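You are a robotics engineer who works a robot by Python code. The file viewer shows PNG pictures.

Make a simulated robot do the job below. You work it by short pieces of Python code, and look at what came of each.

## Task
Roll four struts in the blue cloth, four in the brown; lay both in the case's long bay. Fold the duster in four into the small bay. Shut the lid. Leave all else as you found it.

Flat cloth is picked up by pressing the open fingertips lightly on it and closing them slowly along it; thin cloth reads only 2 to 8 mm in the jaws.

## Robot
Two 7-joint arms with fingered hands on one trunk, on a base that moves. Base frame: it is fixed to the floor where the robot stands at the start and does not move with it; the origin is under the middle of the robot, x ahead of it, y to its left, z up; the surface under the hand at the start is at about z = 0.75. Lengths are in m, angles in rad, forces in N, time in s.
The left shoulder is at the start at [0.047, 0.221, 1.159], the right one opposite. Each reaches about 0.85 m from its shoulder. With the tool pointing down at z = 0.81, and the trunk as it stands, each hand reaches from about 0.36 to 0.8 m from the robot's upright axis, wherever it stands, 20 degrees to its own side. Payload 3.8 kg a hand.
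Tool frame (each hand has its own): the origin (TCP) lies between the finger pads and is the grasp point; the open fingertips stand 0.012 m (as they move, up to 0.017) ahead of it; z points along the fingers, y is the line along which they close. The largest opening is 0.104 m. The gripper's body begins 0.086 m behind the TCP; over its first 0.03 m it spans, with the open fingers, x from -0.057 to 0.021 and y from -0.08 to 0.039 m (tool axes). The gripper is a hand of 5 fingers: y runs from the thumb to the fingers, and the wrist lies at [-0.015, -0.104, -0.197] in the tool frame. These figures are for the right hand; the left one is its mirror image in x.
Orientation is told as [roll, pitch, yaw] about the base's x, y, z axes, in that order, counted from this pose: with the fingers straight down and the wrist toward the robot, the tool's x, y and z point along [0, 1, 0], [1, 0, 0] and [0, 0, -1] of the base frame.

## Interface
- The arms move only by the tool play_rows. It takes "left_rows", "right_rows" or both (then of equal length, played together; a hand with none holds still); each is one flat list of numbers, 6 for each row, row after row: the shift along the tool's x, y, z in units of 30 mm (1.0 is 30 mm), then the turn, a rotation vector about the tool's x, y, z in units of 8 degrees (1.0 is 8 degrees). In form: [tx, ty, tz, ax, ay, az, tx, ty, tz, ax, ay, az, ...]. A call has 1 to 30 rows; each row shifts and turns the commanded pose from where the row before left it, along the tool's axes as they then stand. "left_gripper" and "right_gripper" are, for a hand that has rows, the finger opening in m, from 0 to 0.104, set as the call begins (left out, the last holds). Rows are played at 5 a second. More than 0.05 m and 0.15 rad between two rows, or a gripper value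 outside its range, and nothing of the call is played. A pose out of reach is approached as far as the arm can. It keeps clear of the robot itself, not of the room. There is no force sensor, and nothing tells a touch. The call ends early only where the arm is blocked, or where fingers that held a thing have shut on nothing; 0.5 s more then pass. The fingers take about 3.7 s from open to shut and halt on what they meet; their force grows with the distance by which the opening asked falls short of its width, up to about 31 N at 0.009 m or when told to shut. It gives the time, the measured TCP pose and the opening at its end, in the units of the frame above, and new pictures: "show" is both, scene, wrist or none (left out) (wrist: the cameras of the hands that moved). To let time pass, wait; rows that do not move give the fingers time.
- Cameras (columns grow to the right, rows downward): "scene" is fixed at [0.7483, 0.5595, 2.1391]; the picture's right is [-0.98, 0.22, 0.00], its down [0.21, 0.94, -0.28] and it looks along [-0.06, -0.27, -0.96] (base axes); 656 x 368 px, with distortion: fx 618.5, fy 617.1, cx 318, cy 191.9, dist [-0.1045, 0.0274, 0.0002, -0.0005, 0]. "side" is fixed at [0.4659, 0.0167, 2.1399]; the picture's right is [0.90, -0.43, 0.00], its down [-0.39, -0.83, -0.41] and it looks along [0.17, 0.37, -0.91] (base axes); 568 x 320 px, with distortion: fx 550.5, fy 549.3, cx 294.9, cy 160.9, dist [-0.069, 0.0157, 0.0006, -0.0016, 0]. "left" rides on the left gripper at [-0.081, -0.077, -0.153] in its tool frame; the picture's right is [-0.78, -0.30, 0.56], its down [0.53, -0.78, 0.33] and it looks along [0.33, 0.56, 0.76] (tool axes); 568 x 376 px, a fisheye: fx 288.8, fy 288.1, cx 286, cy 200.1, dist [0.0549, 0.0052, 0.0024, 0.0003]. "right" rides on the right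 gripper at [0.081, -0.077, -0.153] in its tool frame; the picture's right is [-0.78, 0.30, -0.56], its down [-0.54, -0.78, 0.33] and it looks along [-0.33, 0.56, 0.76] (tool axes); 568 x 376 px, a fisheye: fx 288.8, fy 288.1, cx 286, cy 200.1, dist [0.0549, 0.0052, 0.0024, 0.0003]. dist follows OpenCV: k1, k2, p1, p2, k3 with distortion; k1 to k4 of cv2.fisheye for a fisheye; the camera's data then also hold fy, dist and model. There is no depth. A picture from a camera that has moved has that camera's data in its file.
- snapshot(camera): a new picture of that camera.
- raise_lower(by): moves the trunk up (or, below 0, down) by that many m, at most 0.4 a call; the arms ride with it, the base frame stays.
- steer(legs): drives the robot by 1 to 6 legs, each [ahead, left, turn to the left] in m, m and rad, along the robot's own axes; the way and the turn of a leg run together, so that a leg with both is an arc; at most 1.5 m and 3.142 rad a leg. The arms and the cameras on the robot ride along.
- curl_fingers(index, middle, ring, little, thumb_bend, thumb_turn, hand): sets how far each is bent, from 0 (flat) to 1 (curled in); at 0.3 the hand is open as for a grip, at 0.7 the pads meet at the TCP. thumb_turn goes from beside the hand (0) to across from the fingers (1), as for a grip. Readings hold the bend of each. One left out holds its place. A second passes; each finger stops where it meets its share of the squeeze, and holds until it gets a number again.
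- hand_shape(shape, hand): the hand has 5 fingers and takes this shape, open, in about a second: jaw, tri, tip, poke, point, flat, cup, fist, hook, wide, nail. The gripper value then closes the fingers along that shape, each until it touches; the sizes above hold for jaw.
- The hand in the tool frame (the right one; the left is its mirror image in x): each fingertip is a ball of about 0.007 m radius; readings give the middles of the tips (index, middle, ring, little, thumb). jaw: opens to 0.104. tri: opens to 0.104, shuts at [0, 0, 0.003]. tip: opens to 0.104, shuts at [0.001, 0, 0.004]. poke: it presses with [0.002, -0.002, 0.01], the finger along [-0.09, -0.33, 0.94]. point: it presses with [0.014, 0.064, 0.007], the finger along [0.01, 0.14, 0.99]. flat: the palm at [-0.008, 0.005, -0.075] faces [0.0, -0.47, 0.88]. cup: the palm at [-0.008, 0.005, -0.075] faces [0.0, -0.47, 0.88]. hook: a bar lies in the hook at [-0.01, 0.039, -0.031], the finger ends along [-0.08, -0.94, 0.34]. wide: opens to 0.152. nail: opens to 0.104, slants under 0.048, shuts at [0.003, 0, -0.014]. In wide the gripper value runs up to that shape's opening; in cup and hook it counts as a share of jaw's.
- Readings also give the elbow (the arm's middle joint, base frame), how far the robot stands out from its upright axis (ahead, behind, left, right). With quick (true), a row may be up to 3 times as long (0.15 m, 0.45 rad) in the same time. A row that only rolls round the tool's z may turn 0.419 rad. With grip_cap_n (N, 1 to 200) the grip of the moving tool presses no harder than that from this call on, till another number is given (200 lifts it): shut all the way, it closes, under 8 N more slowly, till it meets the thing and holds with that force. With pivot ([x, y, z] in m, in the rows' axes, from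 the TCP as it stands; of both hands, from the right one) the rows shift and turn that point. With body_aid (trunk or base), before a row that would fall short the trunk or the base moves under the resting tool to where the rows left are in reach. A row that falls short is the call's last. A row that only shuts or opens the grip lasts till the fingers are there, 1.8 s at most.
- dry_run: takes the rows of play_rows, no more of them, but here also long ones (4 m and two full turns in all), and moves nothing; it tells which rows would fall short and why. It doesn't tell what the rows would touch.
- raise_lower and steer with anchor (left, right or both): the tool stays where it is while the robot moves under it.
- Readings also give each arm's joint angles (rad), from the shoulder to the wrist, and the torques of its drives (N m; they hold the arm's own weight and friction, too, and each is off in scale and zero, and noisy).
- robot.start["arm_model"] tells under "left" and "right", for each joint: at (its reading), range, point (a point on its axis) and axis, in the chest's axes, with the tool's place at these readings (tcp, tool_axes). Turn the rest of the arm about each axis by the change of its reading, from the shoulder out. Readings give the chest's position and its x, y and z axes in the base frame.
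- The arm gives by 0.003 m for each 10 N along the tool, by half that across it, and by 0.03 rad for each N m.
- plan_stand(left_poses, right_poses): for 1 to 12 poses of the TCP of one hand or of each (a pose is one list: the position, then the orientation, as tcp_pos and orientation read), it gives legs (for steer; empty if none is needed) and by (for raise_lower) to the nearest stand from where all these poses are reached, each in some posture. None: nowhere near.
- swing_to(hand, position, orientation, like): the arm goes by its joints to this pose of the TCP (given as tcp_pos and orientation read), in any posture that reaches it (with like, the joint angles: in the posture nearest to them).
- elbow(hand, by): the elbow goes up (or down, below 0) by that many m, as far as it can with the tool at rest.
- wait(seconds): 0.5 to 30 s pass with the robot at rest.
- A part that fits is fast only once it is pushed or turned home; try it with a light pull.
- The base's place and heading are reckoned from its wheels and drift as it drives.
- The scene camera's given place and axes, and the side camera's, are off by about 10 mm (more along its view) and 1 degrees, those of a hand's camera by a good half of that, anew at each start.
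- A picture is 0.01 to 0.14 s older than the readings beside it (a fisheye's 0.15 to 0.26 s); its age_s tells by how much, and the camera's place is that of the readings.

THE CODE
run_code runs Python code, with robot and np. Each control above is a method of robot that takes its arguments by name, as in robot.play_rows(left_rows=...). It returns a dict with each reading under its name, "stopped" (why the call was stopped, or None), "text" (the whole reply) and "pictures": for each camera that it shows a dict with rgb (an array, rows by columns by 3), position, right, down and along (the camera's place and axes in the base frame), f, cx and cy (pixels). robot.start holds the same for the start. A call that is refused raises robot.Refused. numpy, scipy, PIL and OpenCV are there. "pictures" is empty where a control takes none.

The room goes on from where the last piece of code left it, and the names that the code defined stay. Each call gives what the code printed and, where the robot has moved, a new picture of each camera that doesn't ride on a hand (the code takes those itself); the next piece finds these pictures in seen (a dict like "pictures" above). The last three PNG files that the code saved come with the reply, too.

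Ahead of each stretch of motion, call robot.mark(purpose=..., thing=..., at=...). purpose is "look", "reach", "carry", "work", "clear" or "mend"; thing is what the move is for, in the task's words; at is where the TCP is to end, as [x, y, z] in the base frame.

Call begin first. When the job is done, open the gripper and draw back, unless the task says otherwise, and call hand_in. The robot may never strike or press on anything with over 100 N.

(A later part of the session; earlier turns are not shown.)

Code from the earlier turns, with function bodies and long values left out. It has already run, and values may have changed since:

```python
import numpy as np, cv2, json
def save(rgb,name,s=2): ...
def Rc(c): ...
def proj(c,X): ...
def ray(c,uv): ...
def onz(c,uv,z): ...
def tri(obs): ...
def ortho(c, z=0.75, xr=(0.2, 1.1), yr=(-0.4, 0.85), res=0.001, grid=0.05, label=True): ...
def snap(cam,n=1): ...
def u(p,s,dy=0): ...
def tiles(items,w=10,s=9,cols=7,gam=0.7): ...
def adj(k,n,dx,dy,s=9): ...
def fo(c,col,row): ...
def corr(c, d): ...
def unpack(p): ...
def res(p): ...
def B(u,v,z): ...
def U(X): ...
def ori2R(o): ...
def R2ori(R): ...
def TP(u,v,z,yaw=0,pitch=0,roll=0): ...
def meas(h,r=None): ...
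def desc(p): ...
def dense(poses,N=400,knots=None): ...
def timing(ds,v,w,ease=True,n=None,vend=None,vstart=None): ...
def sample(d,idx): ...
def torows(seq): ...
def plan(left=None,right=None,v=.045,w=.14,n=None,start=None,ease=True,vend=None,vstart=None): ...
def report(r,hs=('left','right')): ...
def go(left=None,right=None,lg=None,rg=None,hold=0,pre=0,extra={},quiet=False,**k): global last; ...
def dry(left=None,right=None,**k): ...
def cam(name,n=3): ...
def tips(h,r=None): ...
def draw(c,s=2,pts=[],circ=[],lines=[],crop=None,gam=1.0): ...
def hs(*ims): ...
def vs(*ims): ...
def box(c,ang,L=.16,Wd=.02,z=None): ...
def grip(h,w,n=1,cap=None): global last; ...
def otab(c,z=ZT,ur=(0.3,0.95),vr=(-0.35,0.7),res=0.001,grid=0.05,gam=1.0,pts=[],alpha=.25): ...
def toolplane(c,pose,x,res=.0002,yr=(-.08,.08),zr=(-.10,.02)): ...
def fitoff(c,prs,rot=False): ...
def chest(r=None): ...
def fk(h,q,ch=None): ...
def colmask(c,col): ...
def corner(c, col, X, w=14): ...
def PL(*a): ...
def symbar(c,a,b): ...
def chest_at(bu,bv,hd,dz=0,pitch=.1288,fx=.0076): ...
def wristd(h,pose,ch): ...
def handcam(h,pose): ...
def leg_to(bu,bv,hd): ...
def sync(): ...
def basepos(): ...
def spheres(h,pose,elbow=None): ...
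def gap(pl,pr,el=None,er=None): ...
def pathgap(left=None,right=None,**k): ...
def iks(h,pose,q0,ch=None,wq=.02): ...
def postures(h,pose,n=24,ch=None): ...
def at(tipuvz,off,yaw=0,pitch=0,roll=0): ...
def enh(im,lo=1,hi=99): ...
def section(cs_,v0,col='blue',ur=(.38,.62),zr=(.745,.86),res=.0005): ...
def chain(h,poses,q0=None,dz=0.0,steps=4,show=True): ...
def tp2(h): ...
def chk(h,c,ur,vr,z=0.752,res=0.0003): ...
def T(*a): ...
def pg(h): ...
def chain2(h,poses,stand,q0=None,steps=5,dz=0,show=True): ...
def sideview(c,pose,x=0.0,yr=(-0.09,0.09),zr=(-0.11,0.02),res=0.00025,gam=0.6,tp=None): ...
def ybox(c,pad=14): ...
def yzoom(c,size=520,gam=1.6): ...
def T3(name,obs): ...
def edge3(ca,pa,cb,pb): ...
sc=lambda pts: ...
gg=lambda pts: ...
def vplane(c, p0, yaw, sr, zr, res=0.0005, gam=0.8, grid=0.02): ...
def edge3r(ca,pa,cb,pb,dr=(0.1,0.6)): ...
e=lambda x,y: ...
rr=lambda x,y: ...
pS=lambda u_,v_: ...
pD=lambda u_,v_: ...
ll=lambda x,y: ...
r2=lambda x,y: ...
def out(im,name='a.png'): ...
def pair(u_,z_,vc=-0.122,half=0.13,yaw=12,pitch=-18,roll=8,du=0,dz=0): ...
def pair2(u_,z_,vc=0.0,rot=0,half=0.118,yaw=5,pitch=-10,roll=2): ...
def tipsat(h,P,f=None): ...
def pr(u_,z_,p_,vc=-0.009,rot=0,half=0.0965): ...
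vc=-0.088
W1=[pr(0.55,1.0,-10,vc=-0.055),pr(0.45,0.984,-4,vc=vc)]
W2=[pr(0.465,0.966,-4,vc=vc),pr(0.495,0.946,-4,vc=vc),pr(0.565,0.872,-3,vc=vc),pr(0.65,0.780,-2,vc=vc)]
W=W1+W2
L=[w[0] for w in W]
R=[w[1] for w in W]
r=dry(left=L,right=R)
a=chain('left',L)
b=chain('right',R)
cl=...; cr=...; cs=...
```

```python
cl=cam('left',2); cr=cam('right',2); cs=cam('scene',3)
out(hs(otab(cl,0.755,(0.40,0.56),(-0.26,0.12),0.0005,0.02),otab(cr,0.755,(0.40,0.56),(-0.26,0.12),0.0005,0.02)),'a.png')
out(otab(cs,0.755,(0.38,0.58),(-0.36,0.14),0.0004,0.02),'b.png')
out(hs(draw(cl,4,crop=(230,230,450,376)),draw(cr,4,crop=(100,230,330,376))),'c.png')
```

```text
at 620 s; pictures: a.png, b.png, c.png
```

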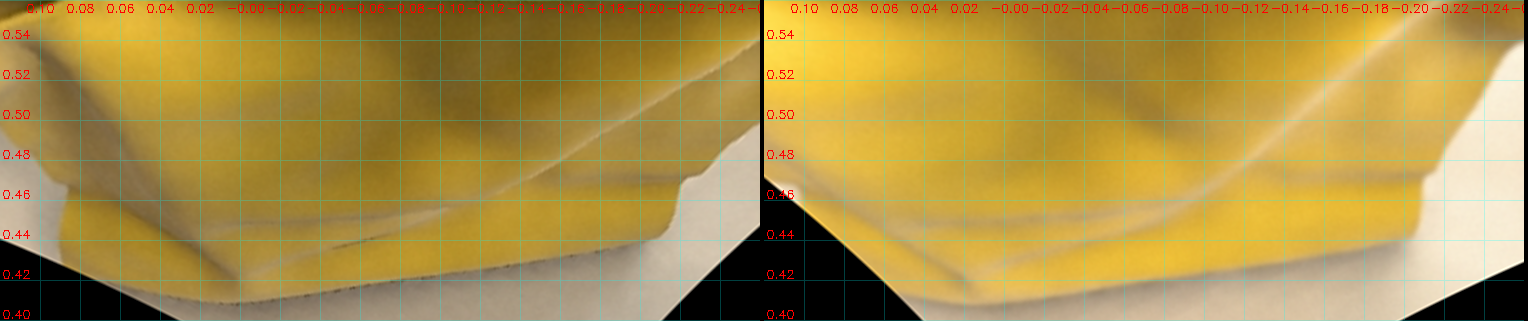

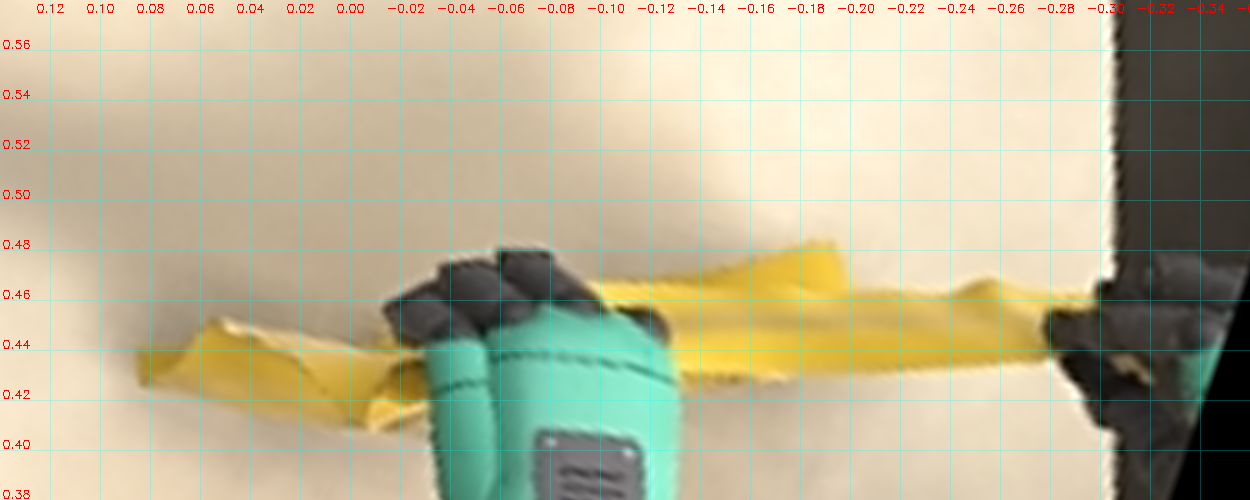

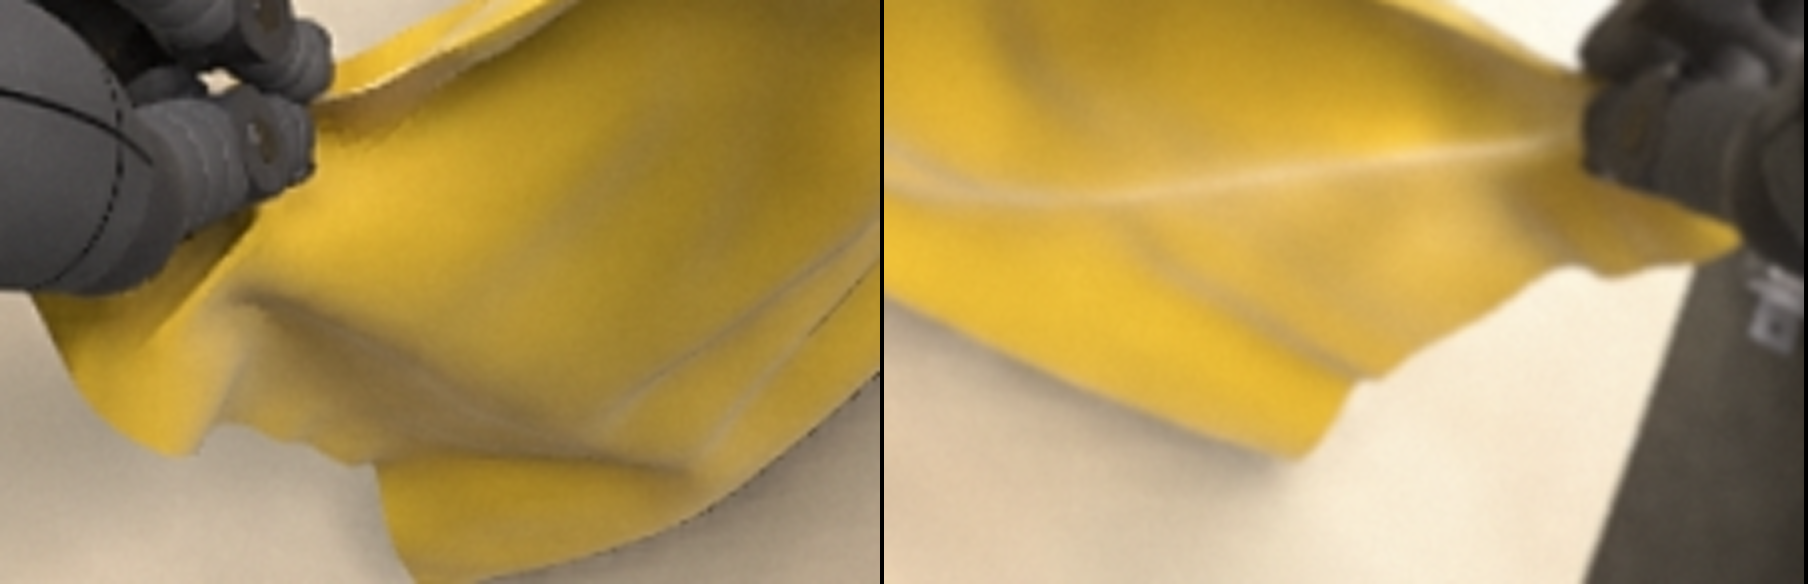

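```python
vc=-0.095
W1=[pr(0.525,1.005,-6,vc=-0.09),pr(0.60,1.03,-10,vc=vc),pr(0.695,1.025,-12,vc=vc)]
W2=[pr(0.68,1.002,-12,vc=vc),pr(0.645,0.975,-12,vc=vc),pr(0.60,0.935,-12,vc=-0.09)]
W=W1+W2; L=[w[0] for w in W]; R=[w[1] for w in W]
r=dry(left=L,right=R); print(r['text'][:30])
if 'every row' in r['text']:
    robot.mark(purpose='mend',thing='duster',at=list(B(0.60,0.0,0.935)))
    go(left=L[:3],right=R[:3],v=.03,hold=2)
    cs=cam('scene',1); a=draw(cs,4,crop=(230,0,420,200))
    go(left=L[3:],right=R[3:],v=.018)
    print(pg('left'),pg('right'))
    cl=cam('left',1); cr=cam('right',1); cs=cam('scene',2)
    out(hs(draw(cl,1.6),draw(cr,1.6)),'a.png'); out(hs(a,draw(cs,4,crop=(230,0,420,200))),'b.png')
```

```text
12 rows: every row is in reach
left fingertips at the last pose, as now bent (base frame): [[0.598, 0.061, 0.932], [0.597, 0.082, 0.93], [0.597, 0.099, 0.932], [0.596, 0.115, 0.944], [0.59, 0.069, 0.929]]
right fingertips at the last pose, as now bent (base frame): [[0.62, -0.114, 0.932], [0.622, -0.13, 0.93], [0.622, -0.145, 0.932], [0.627, -0.162, 0.943], [0.61, -0.121, 0.929]]
every row is in reach
left fin
rows 12 t=622.6 stopped=None
  left uvz [0.6959 0.0012 1.0239] yaw -5.9 pitch -11.9 roll -5.2 | err(mm) [ 0.9 -0.3 -1.1] w 0.0 elbow [0.314 0.268 1.219] q [1.972, 0.672, -1.852, 1.538, 1.147, -0.831, 1.026]
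  right uvz [ 0.6955 -0.1907  1.0243] yaw 5.8 pitch -11.9 roll 5.0 | err(mm) [ 0.5  0.8 -0.7] w 0.0 elbow [ 0.33  -0.477  1.179] q [1.772, 0.611, -1.578, 1.513, 0.998, -0.991, 1.007]
rows 8 t=624.8 stopped=None
  left uvz [0.6008 0.0062 0.9337] yaw -5.8 pitch -11.9 roll -5.3 | err(mm) [ 0.8 -0.3 -1.3] w 0.0 elbow [0.281 0.316 1.184] q [1.864, 0.881, -1.925, 1.962, 0.74, -0.878, 1.393]
  right uvz [ 0.601  -0.185   0.9346] yaw 5.8 pitch -12.0 roll 5.2 | err(mm) [ 1.   1.5 -0.4] w 0.0 elbow [ 0.303 -0.518  1.143] q [1.637, 0.782, -1.663, 1.925, 0.682, -1.038, 1.344]
(np.float64(0.0081), np.float64(0.0076)) (np.float64(0.0111), np.float64(0.0094))
at 625 s; pictures: scene, side, a.png, b.png
```

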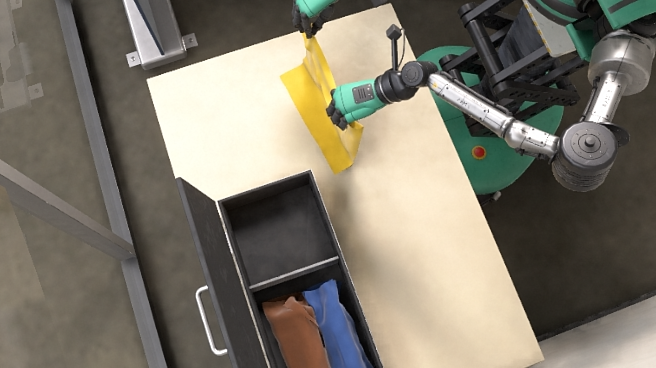

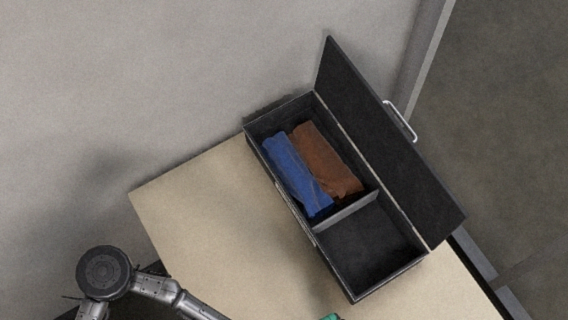

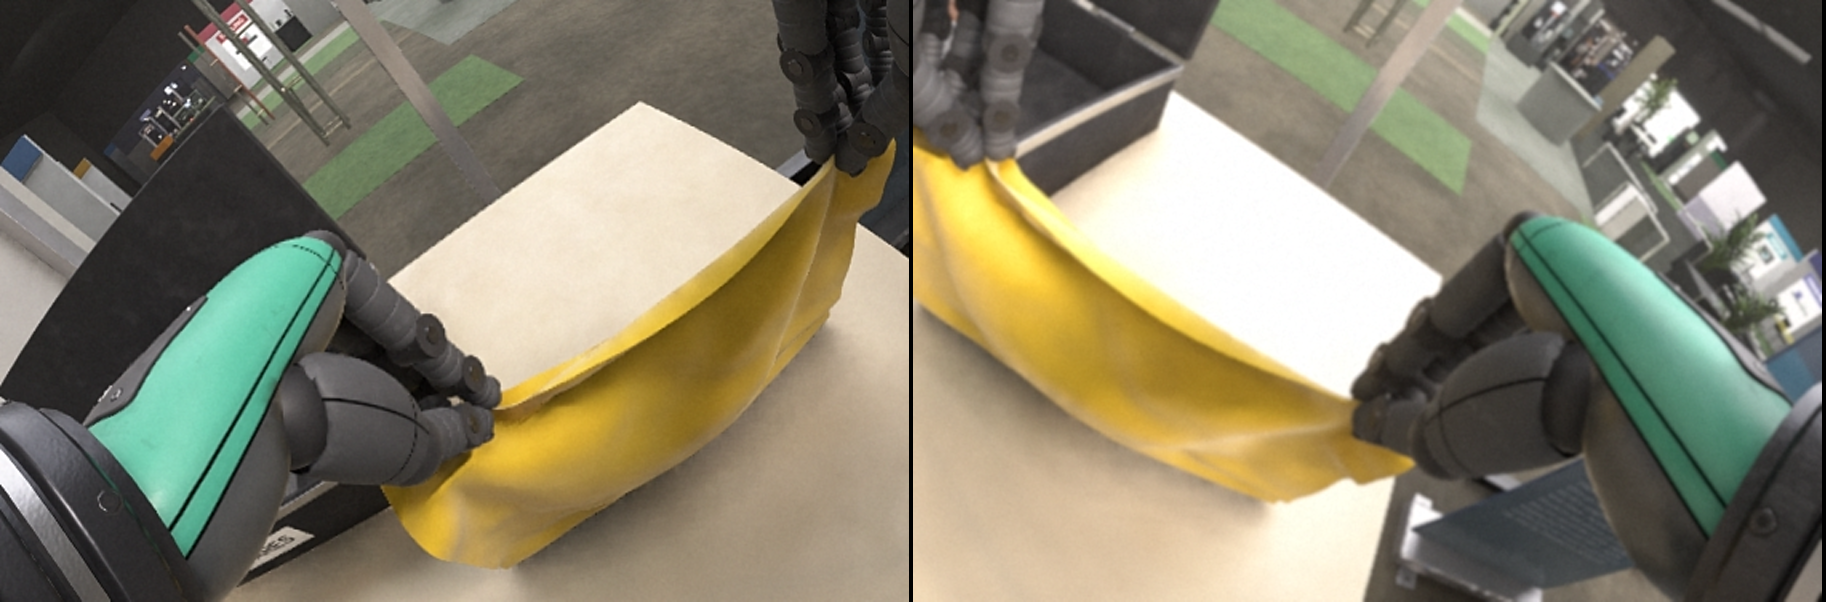

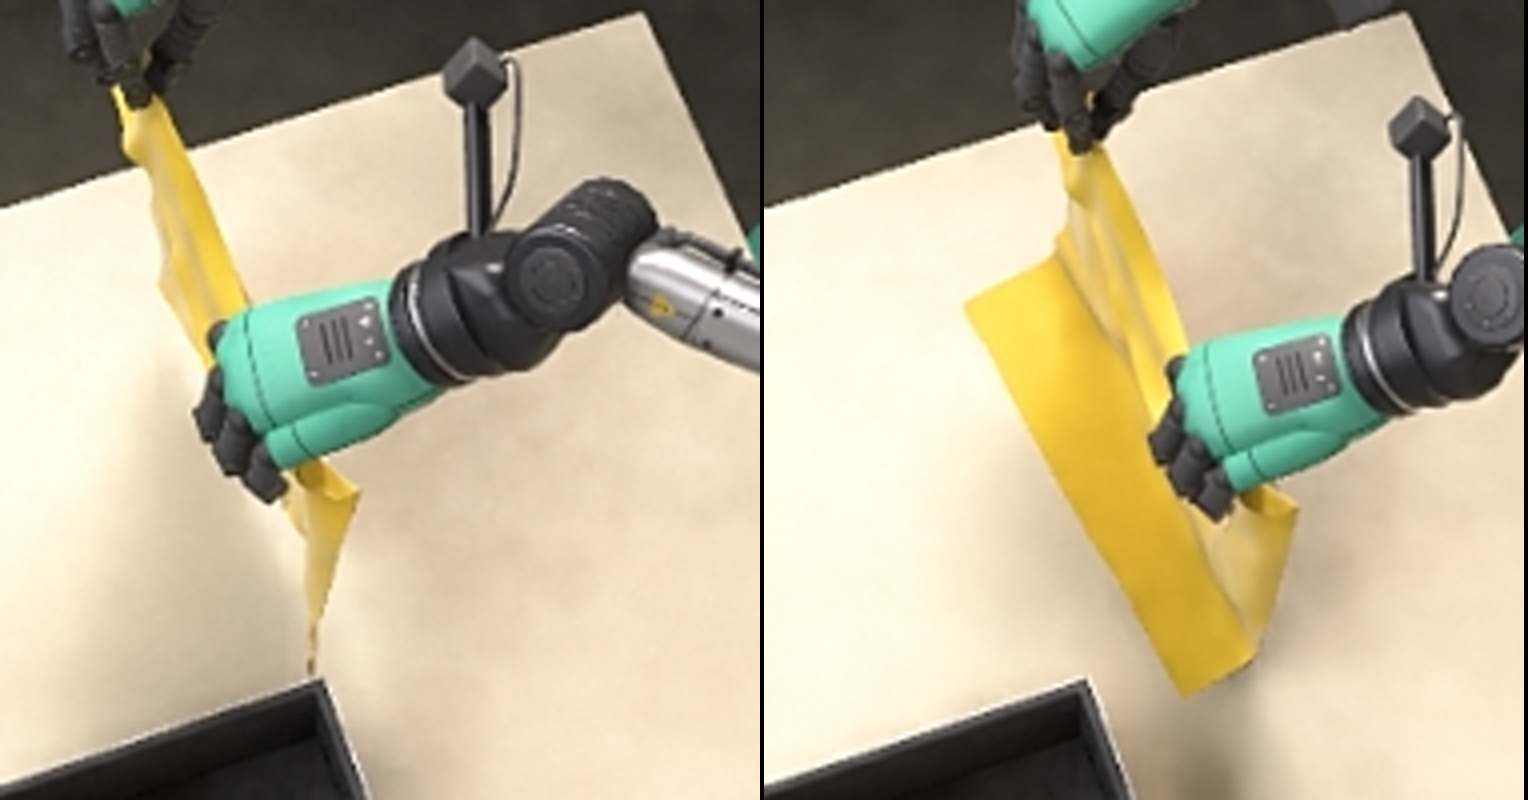

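```python
cs=cam('scene',3)
out(otab(cs,0.752,(0.45,0.75),(-0.30,0.14),0.0004,0.02),'a.png')
```

```text
at 625 s; pictures: a.png
```

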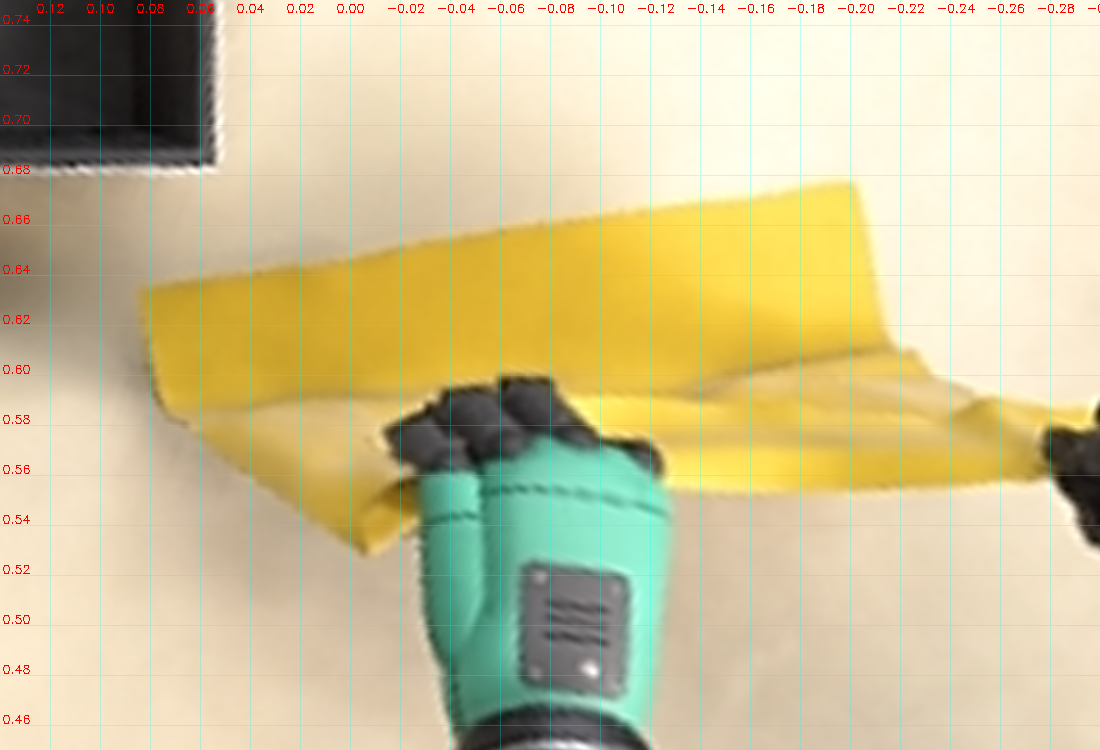

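```python
W=[pr(0.52,0.868,-10,vc=-0.10,rot=3),pr(0.445,0.808,-8,vc=-0.11,rot=6),pr(0.412,0.785,-8,vc=-0.114,rot=6)]
L=[w[0] for w in W]; R=[w[1] for w in W]
r=dry(left=L,right=R); print(r['text'][:30]); a=chain('left',L); b=chain('right',R)
if 'every row' in r['text']:
    robot.mark(purpose='carry',thing='duster',at=list(L[-1][0]))
    go(left=L,right=R,v=.03)
    robot.mark(purpose='clear',thing='duster',at=list(B(0.41,-0.02,0.80)))
    e=pr(0.408,0.790,-8,vc=-0.114,rot=6)
    go(left=[e[0]],right=[e[1]],lg=0.05,rg=0.05,n=4,hold=4)
    print(pg('left'),pg('right'))
    cl=cam('left',1); cr=cam('right',1); cs=cam('scene',2)
    out(hs(draw(cl,1.6),draw(cr,1.6)),'a.png'); out(otab(cs,0.752,(0.33,0.72),(-0.30,0.14),0.0005,0.02),'b.png')
```

```text
9 rows: every row is in reach
left fingertips at the last pose, as now bent (base frame): [[0.405, 0.015, 0.781], [0.402, 0.036, 0.779], [0.4, 0.053, 0.782], [0.398, 0.069, 0.794], [0.395, 0.022, 0.779]]
right fingertips at the last pose, as now bent (base frame): [[0.445, -0.156, 0.781], [0.448, -0.172, 0.78], [0.451, -0.187, 0.782], [0.457, -0.203, 0.793], [0.436, -0.164, 0.779]]
every row is in reach
left fin
l [ 0.515 -0.004  0.868] err 0.0001 [ 1.72  0.93 -1.99  2.2   0.46 -1.05  1.66] elb [0.272 0.326 1.153] wr [0.38  0.036 1.042]
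l [ 0.435 -0.014  0.808] err 0.0001 [ 1.55  0.89 -2.07  2.33  0.22 -1.24  1.88] elb [0.275 0.32  1.116] wr [0.304 0.018 0.987]
l [ 0.402 -0.018  0.785] err 0.0000 [ 1.47  0.86 -2.12  2.36  0.09 -1.31  1.95] elb [0.275 0.315 1.098] wr [0.271 0.014 0.964]
r [ 0.525 -0.196  0.868] err 0.0001 [ 1.51  0.91 -1.75  2.14  0.48 -1.03  1.45] elb [ 0.273 -0.546  1.118] wr [ 0.395 -0.25   1.042]
r [ 0.455 -0.206  0.808] err 0.0001 [ 1.37  1.   -1.85  2.26  0.25 -1.01  1.54] elb [ 0.246 -0.563  1.094] wr [ 0.334 -0.265  0.987]
r [ 0.422 -0.21   0.785] err 0.0000 [ 1.29  1.03 -1.89  2.31  0.1  -1.03  1.61] elb [ 0.233 -0.568  1.082] wr [ 0.301 -0.269  0.964]
rows 10 t=627.8 stopped=None
  left uvz [ 0.4023 -0.0185  0.7837] yaw -0.3 pitch -8.1 roll -4.9 | err(mm) [ 0.4 -0.5 -1.3] w 0.0 elbow [0.275 0.314 1.097] q [1.468, 0.862, -2.117, 2.354, 0.089, -1.307, 1.948]
  right uvz [ 0.4227 -0.2089  0.7843] yaw 11.8 pitch -7.9 roll 5.2 | err(mm) [ 0.6  1.  -0.7] w 0.0 elbow [ 0.235 -0.567  1.083] q [1.306, 1.019, -1.901, 2.309, 0.101, -1.03, 1.62]
rows 8 t=629.4 stopped=None
  left uvz [ 0.3979 -0.0179  0.7887] yaw -0.3 pitch -8.1 roll -4.8 | err(mm) [-0.   0.1 -1.3] w 0.0492 elbow [0.275 0.315 1.101] q [1.487, 0.867, -2.131, 2.379, 0.096, -1.321, 1.955]
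  right uvz [ 0.419  -0.2087  0.7898] yaw 11.8 pitch -7.9 roll 5.2 | err(mm) [ 0.9  1.3 -0.2] w 0.0492 elbow [ 0.233 -0.569  1.085] q [1.309, 1.03, -1.897, 2.33, 0.108, -1.044, 1.614]
(np.float64(0.0641), np.float64(0.0654)) (np.float64(0.0661), np.float64(0.0651))
at 629 s; pictures: scene, side, a.png, b.png
```

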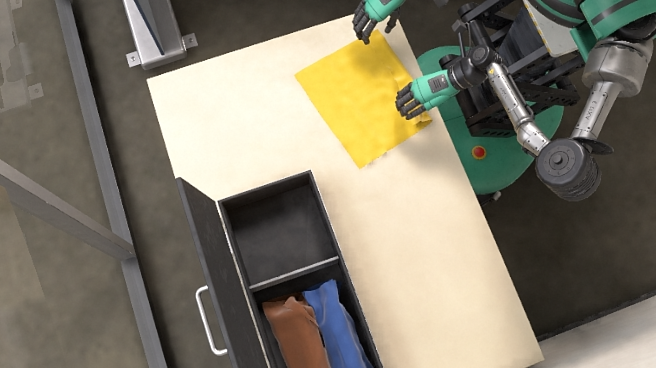

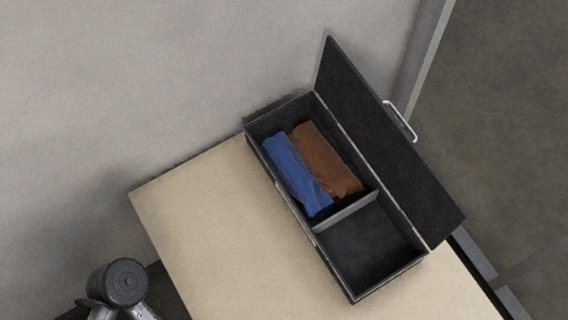

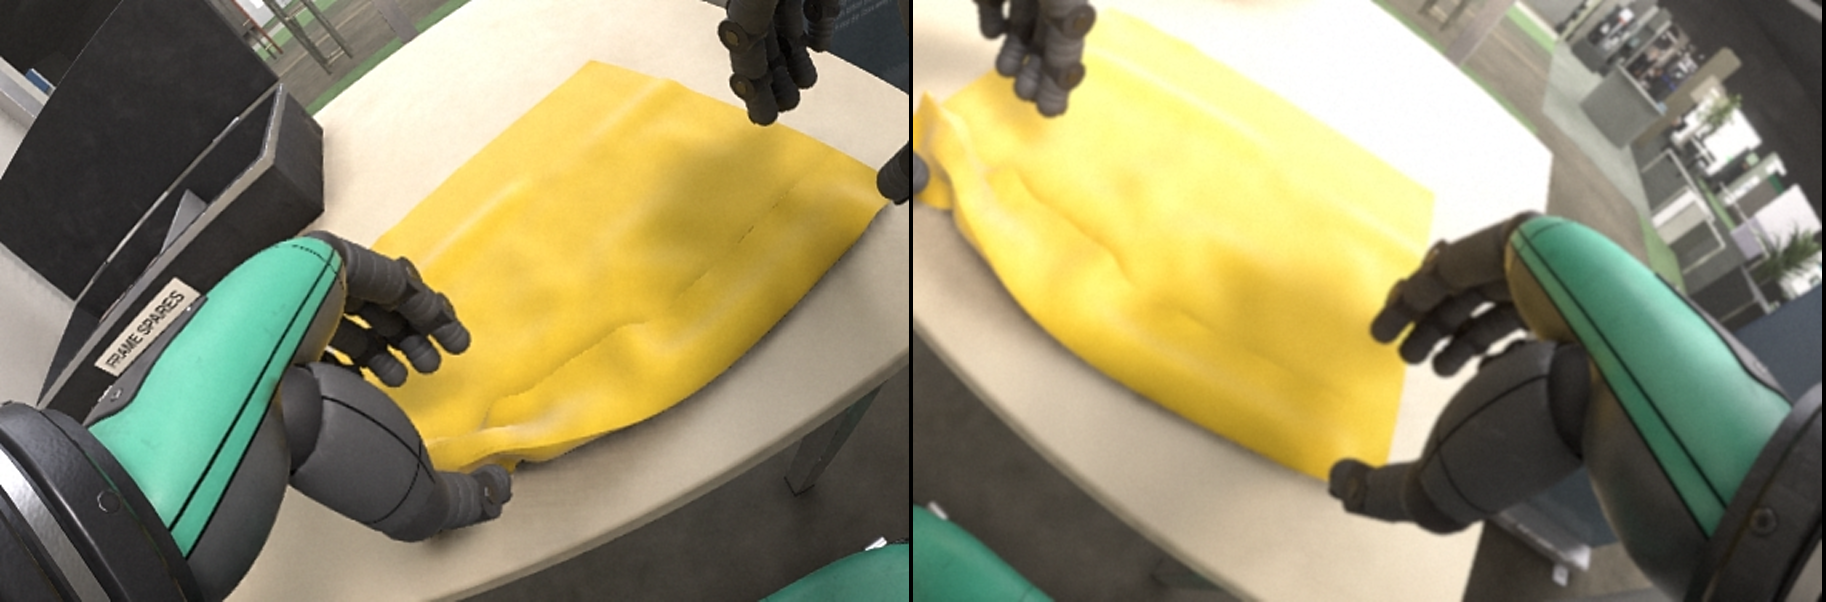

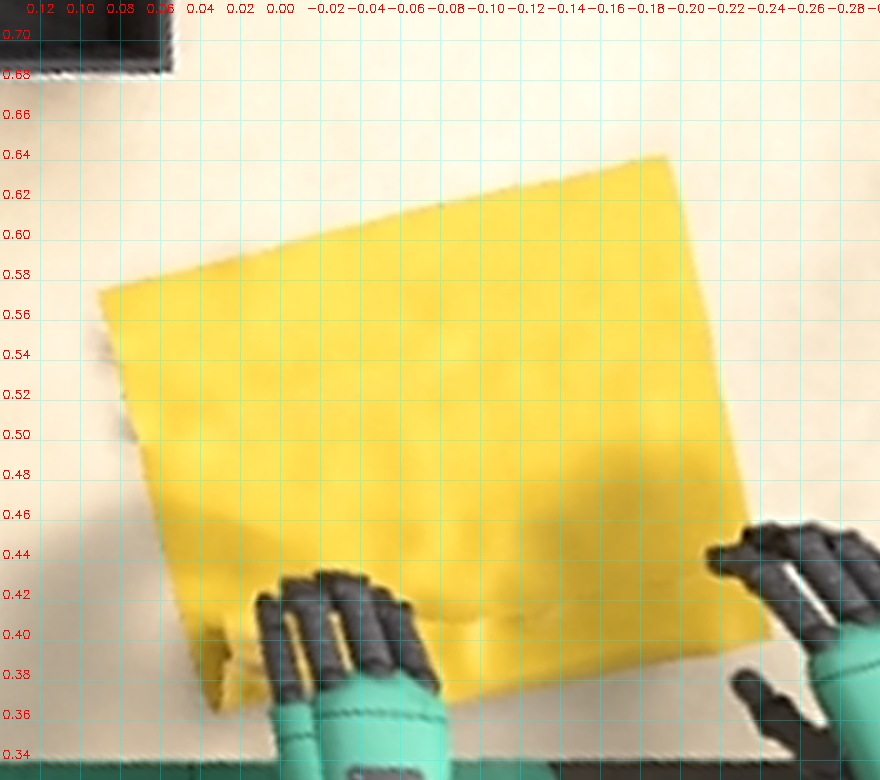

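```python
def cp(d,z_,p_=-0.8,half=0.116,c0=(0.4666,-0.085),rot=13.5,yaw=4,roll=3):
    s,c_=np.sin(np.radians(rot)),np.cos(np.radians(rot))
    return pair2(c0[0]+d*c_,z_,vc=c0[1]+d*s,rot=rot,half=half,yaw=yaw,pitch=p_,roll=roll)
W=[pr(0.412,0.812,-6,vc=-0.11,rot=7,half=0.10),cp(0.003,0.80)]
L=[w[0] for w in W]; R=[w[1] for w in W]
r=dry(left=L,right=R); print(r['text'][:30]); print(pathgap(left=L,right=R))
robot.mark(purpose='reach',thing='duster',at=list(cp(0,0.76)[0][0]))
go(left=L,right=R,lg=0.028,rg=0.028,v=.03)
cl=cam('left',3); cr=cam('right',3); cs=cam('scene',3)
out(hs(draw(cl,1.6),draw(cr,1.6)),'a.png')
out(hs(chk('left',cl,(0.34,0.67),(-0.26,0.12),res=0.0004),chk('right',cr,(0.34,0.67),(-0.26,0.12),res=0.0004)),'b.png')
out(draw(cs,6,crop=(340,60,460,190)),'c.png')
```

```text
5 rows: every row is in reach
left fingertips at the last pose, as now bent (base frame): [[0.47, 0.079, 0.796], [0.465, 0.095, 0.795], [0.462, 0.112, 0.797], [0.459, 0.128, 0.809], [0.406, 0.067, 0.796]]
right fingertips at the last pose, as now bent (base frame): [[0.543, -0.122, 0.796], [0.549, -0.138, 0.795], [0.557, -0.152, 0.799], [0.565, -0.166, 0.81], [0.485, -0.154, 0.796]]
every row is in reach
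left fin
((0.028, (12, 12)), 0)
rows 5 t=630.9 stopped=None
  left uvz [0.443  0.0289 0.799 ] yaw 9.5 pitch -0.8 roll -2.9 | err(mm) [ 0.6  0.4 -1. ] w 0.0264 elbow [0.265 0.33  1.126] q [1.593, 0.944, -2.051, 2.278, 0.433, -1.255, 1.862]
  right uvz [ 0.498  -0.1952  0.8003] yaw 17.6 pitch -0.8 roll 3.0 | err(mm) [1.4 1.9 0.3] w 0.0261 elbow [ 0.282 -0.536  1.109] q [1.496, 0.86, -1.857, 2.042, 0.59, -0.901, 1.288]
scaled 0.996
at 631 s; pictures: scene, side, a.png, b.png, c.png
```

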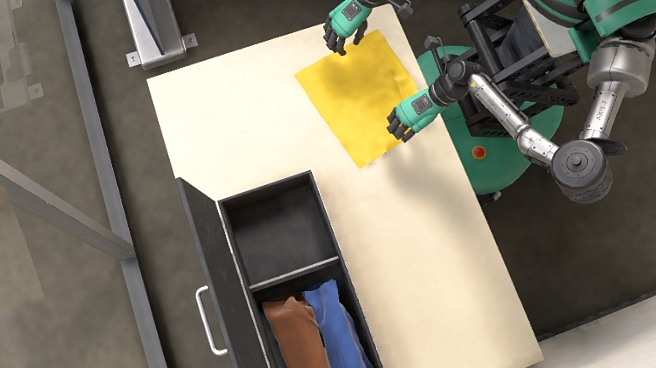

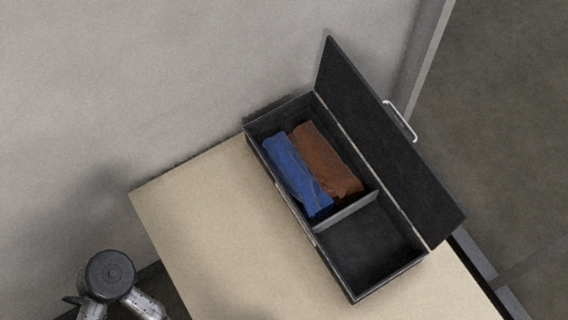

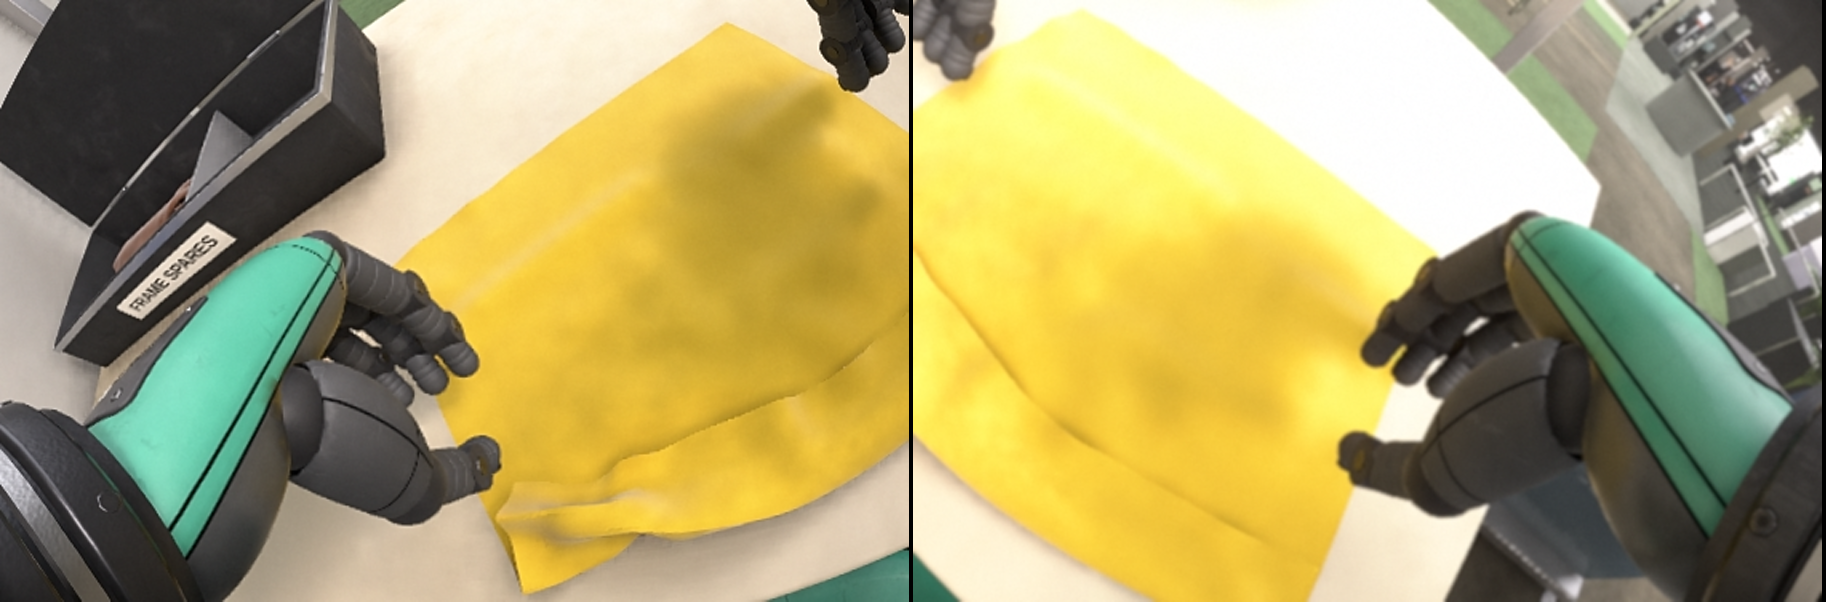

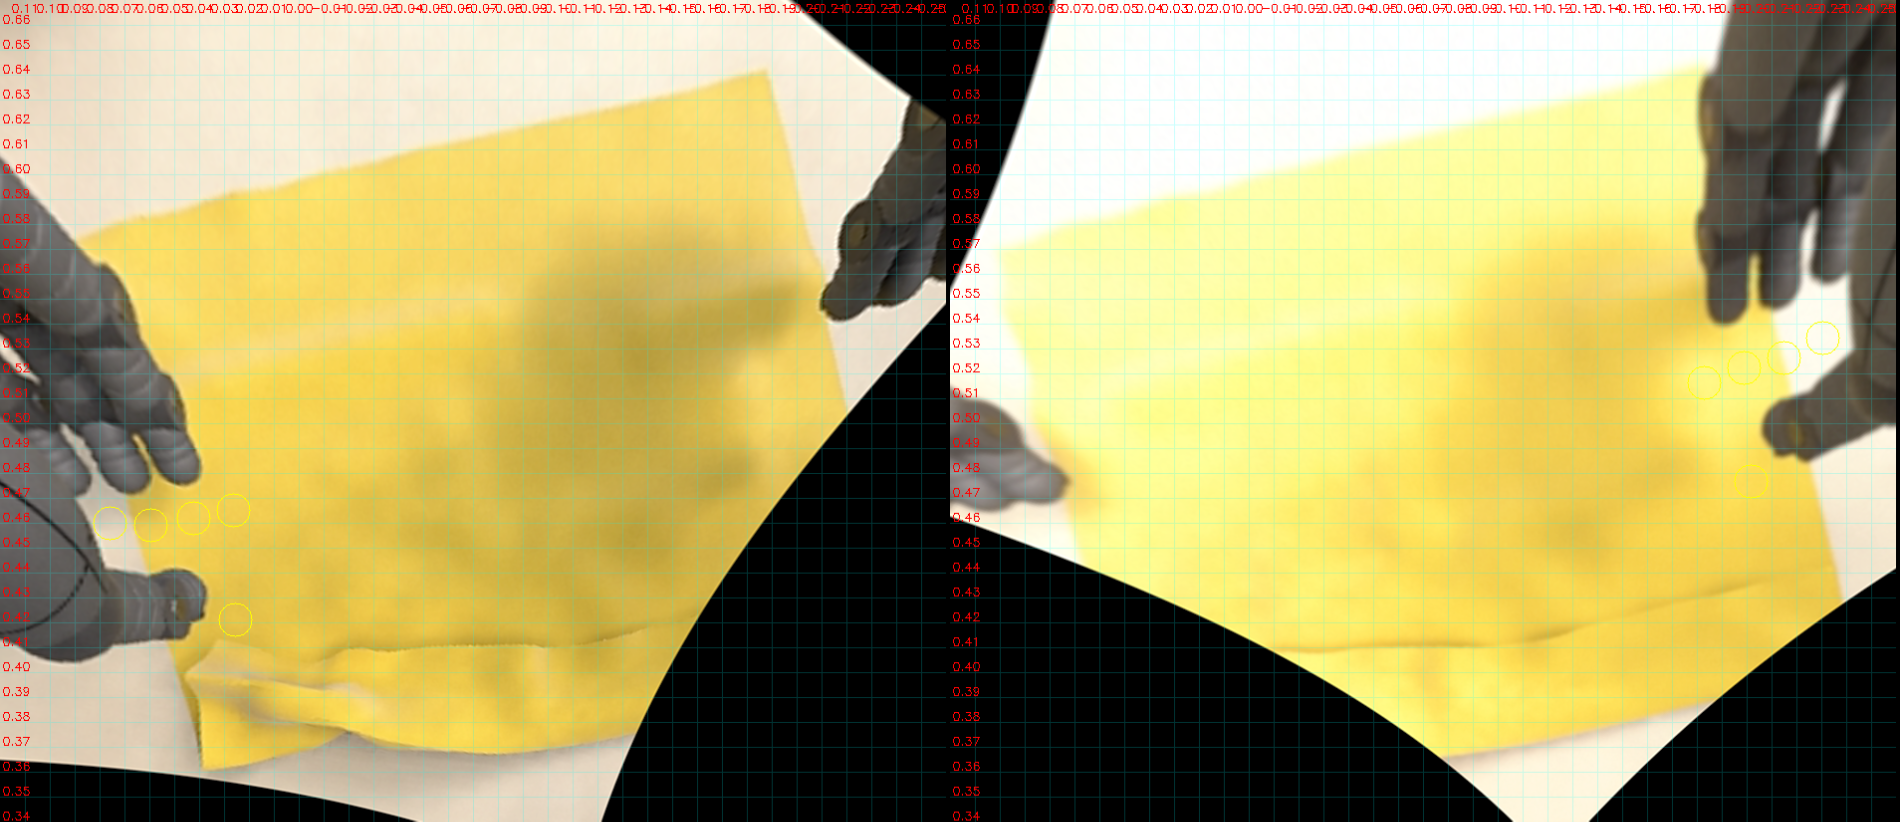

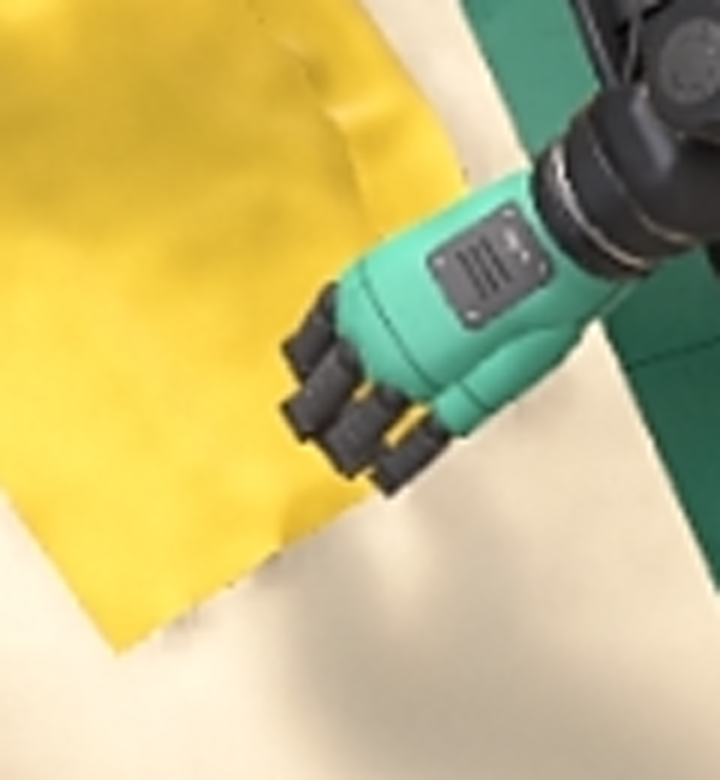

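```python
a=cp(0.003,0.757)
go(left=[a[0]],right=[a[1]],lg=0.033,rg=0.033,n=5,hold=1)
print(np.round(tipsat('left',meas('left')),4).tolist()); print(np.round(tipsat('right',meas('right')),4).tolist())
cl=cam('left',1); cr=cam('right',1); a0=hs(draw(cl,1.6),draw(cr,1.6))
robot.mark(purpose='work',thing='duster',at=list(cp(0.003,0.80)[0][0]))
a=cp(0.003,0.7575)
go(left=[a[0]],right=[a[1]],lg=0.0,rg=0.0,n=4,hold=3,extra={'grip_cap_n':20})
print(pg('left'),pg('right'))
a=cp(0.003,0.80,p_=-3,half=0.1155)
go(left=[a[0]],right=[a[1]],n=4)
print(pg('left'),pg('right'))
cl=cam('left',2); cr=cam('right',2); cs=cam('scene',2)
out(a0,'a.png'); out(hs(draw(cl,1.6),draw(cr,1.6)),'b.png'); out(draw(cs,5,crop=(280,10,460,190)),'c.png')
```

```text
rows 6 t=632.6 stopped=None
  left uvz [0.442  0.0275 0.761 ] yaw 9.3 pitch -0.7 roll -3.0 | err(mm) [-0.5 -1.   4. ] w 0.0339 elbow [0.27  0.322 1.106] q [1.499, 0.899, -2.065, 2.192, 0.342, -1.213, 1.902]
  right uvz [ 0.4972 -0.1951  0.7607] yaw 17.5 pitch -0.8 roll 3.1 | err(mm) [0.6 2.  3.7] w 0.0321 elbow [ 0.282 -0.528  1.087] q [1.401, 0.824, -1.864, 1.96, 0.49, -0.852, 1.326]
[[0.4667, 0.0256, 0.7572], [0.4623, 0.0425, 0.7563], [0.4606, 0.0592, 0.7587], [0.4607, 0.0753, 0.7705], [0.4184, 0.0243, 0.7573]]
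[[0.5178, -0.1827, 0.7572], [0.524, -0.1976, 0.7572], [0.5281, -0.2134, 0.76], [0.535, -0.2285, 0.7709], [0.4744, -0.2022, 0.7574]]
rows 7 t=635.9 stopped=None
  left uvz [0.4418 0.0272 0.761 ] yaw 9.2 pitch -0.9 roll -3.0 | err(mm) [-0.6 -1.3  3.5] w 0.0 elbow [0.27  0.322 1.105] q [1.497, 0.899, -2.065, 2.194, 0.335, -1.216, 1.908]
  right uvz [ 0.497  -0.1948  0.7611] yaw 17.6 pitch -1.1 roll 3.2 | err(mm) [0.4 2.3 3.6] w 0.0 elbow [ 0.282 -0.529  1.087] q [1.4, 0.824, -1.862, 1.963, 0.483, -0.85, 1.33]
(np.float64(0.011), np.float64(0.0112)) (np.float64(0.0101), np.float64(0.0102))
rows 4 t=637.2 stopped=None
  left uvz [0.4427 0.0275 0.7993] yaw 9.4 pitch -2.8 roll -3.1 | err(mm) [ 0.1 -0.5 -0.7] w 0.0 elbow [0.265 0.329 1.123] q [1.576, 0.941, -2.054, 2.29, 0.374, -1.274, 1.888]
  right uvz [ 0.4969 -0.1951  0.8   ] yaw 17.6 pitch -2.9 roll 2.9 | err(mm) [0.4 1.5 0. ] w 0.0 elbow [ 0.277 -0.539  1.104] q [1.468, 0.876, -1.848, 2.061, 0.513, -0.897, 1.323]
(np.float64(0.011), np.float64(0.0112)) (np.float64(0.0088), np.float64(0.0069))
at 637 s; pictures: scene, side, a.png, b.png, c.png
```

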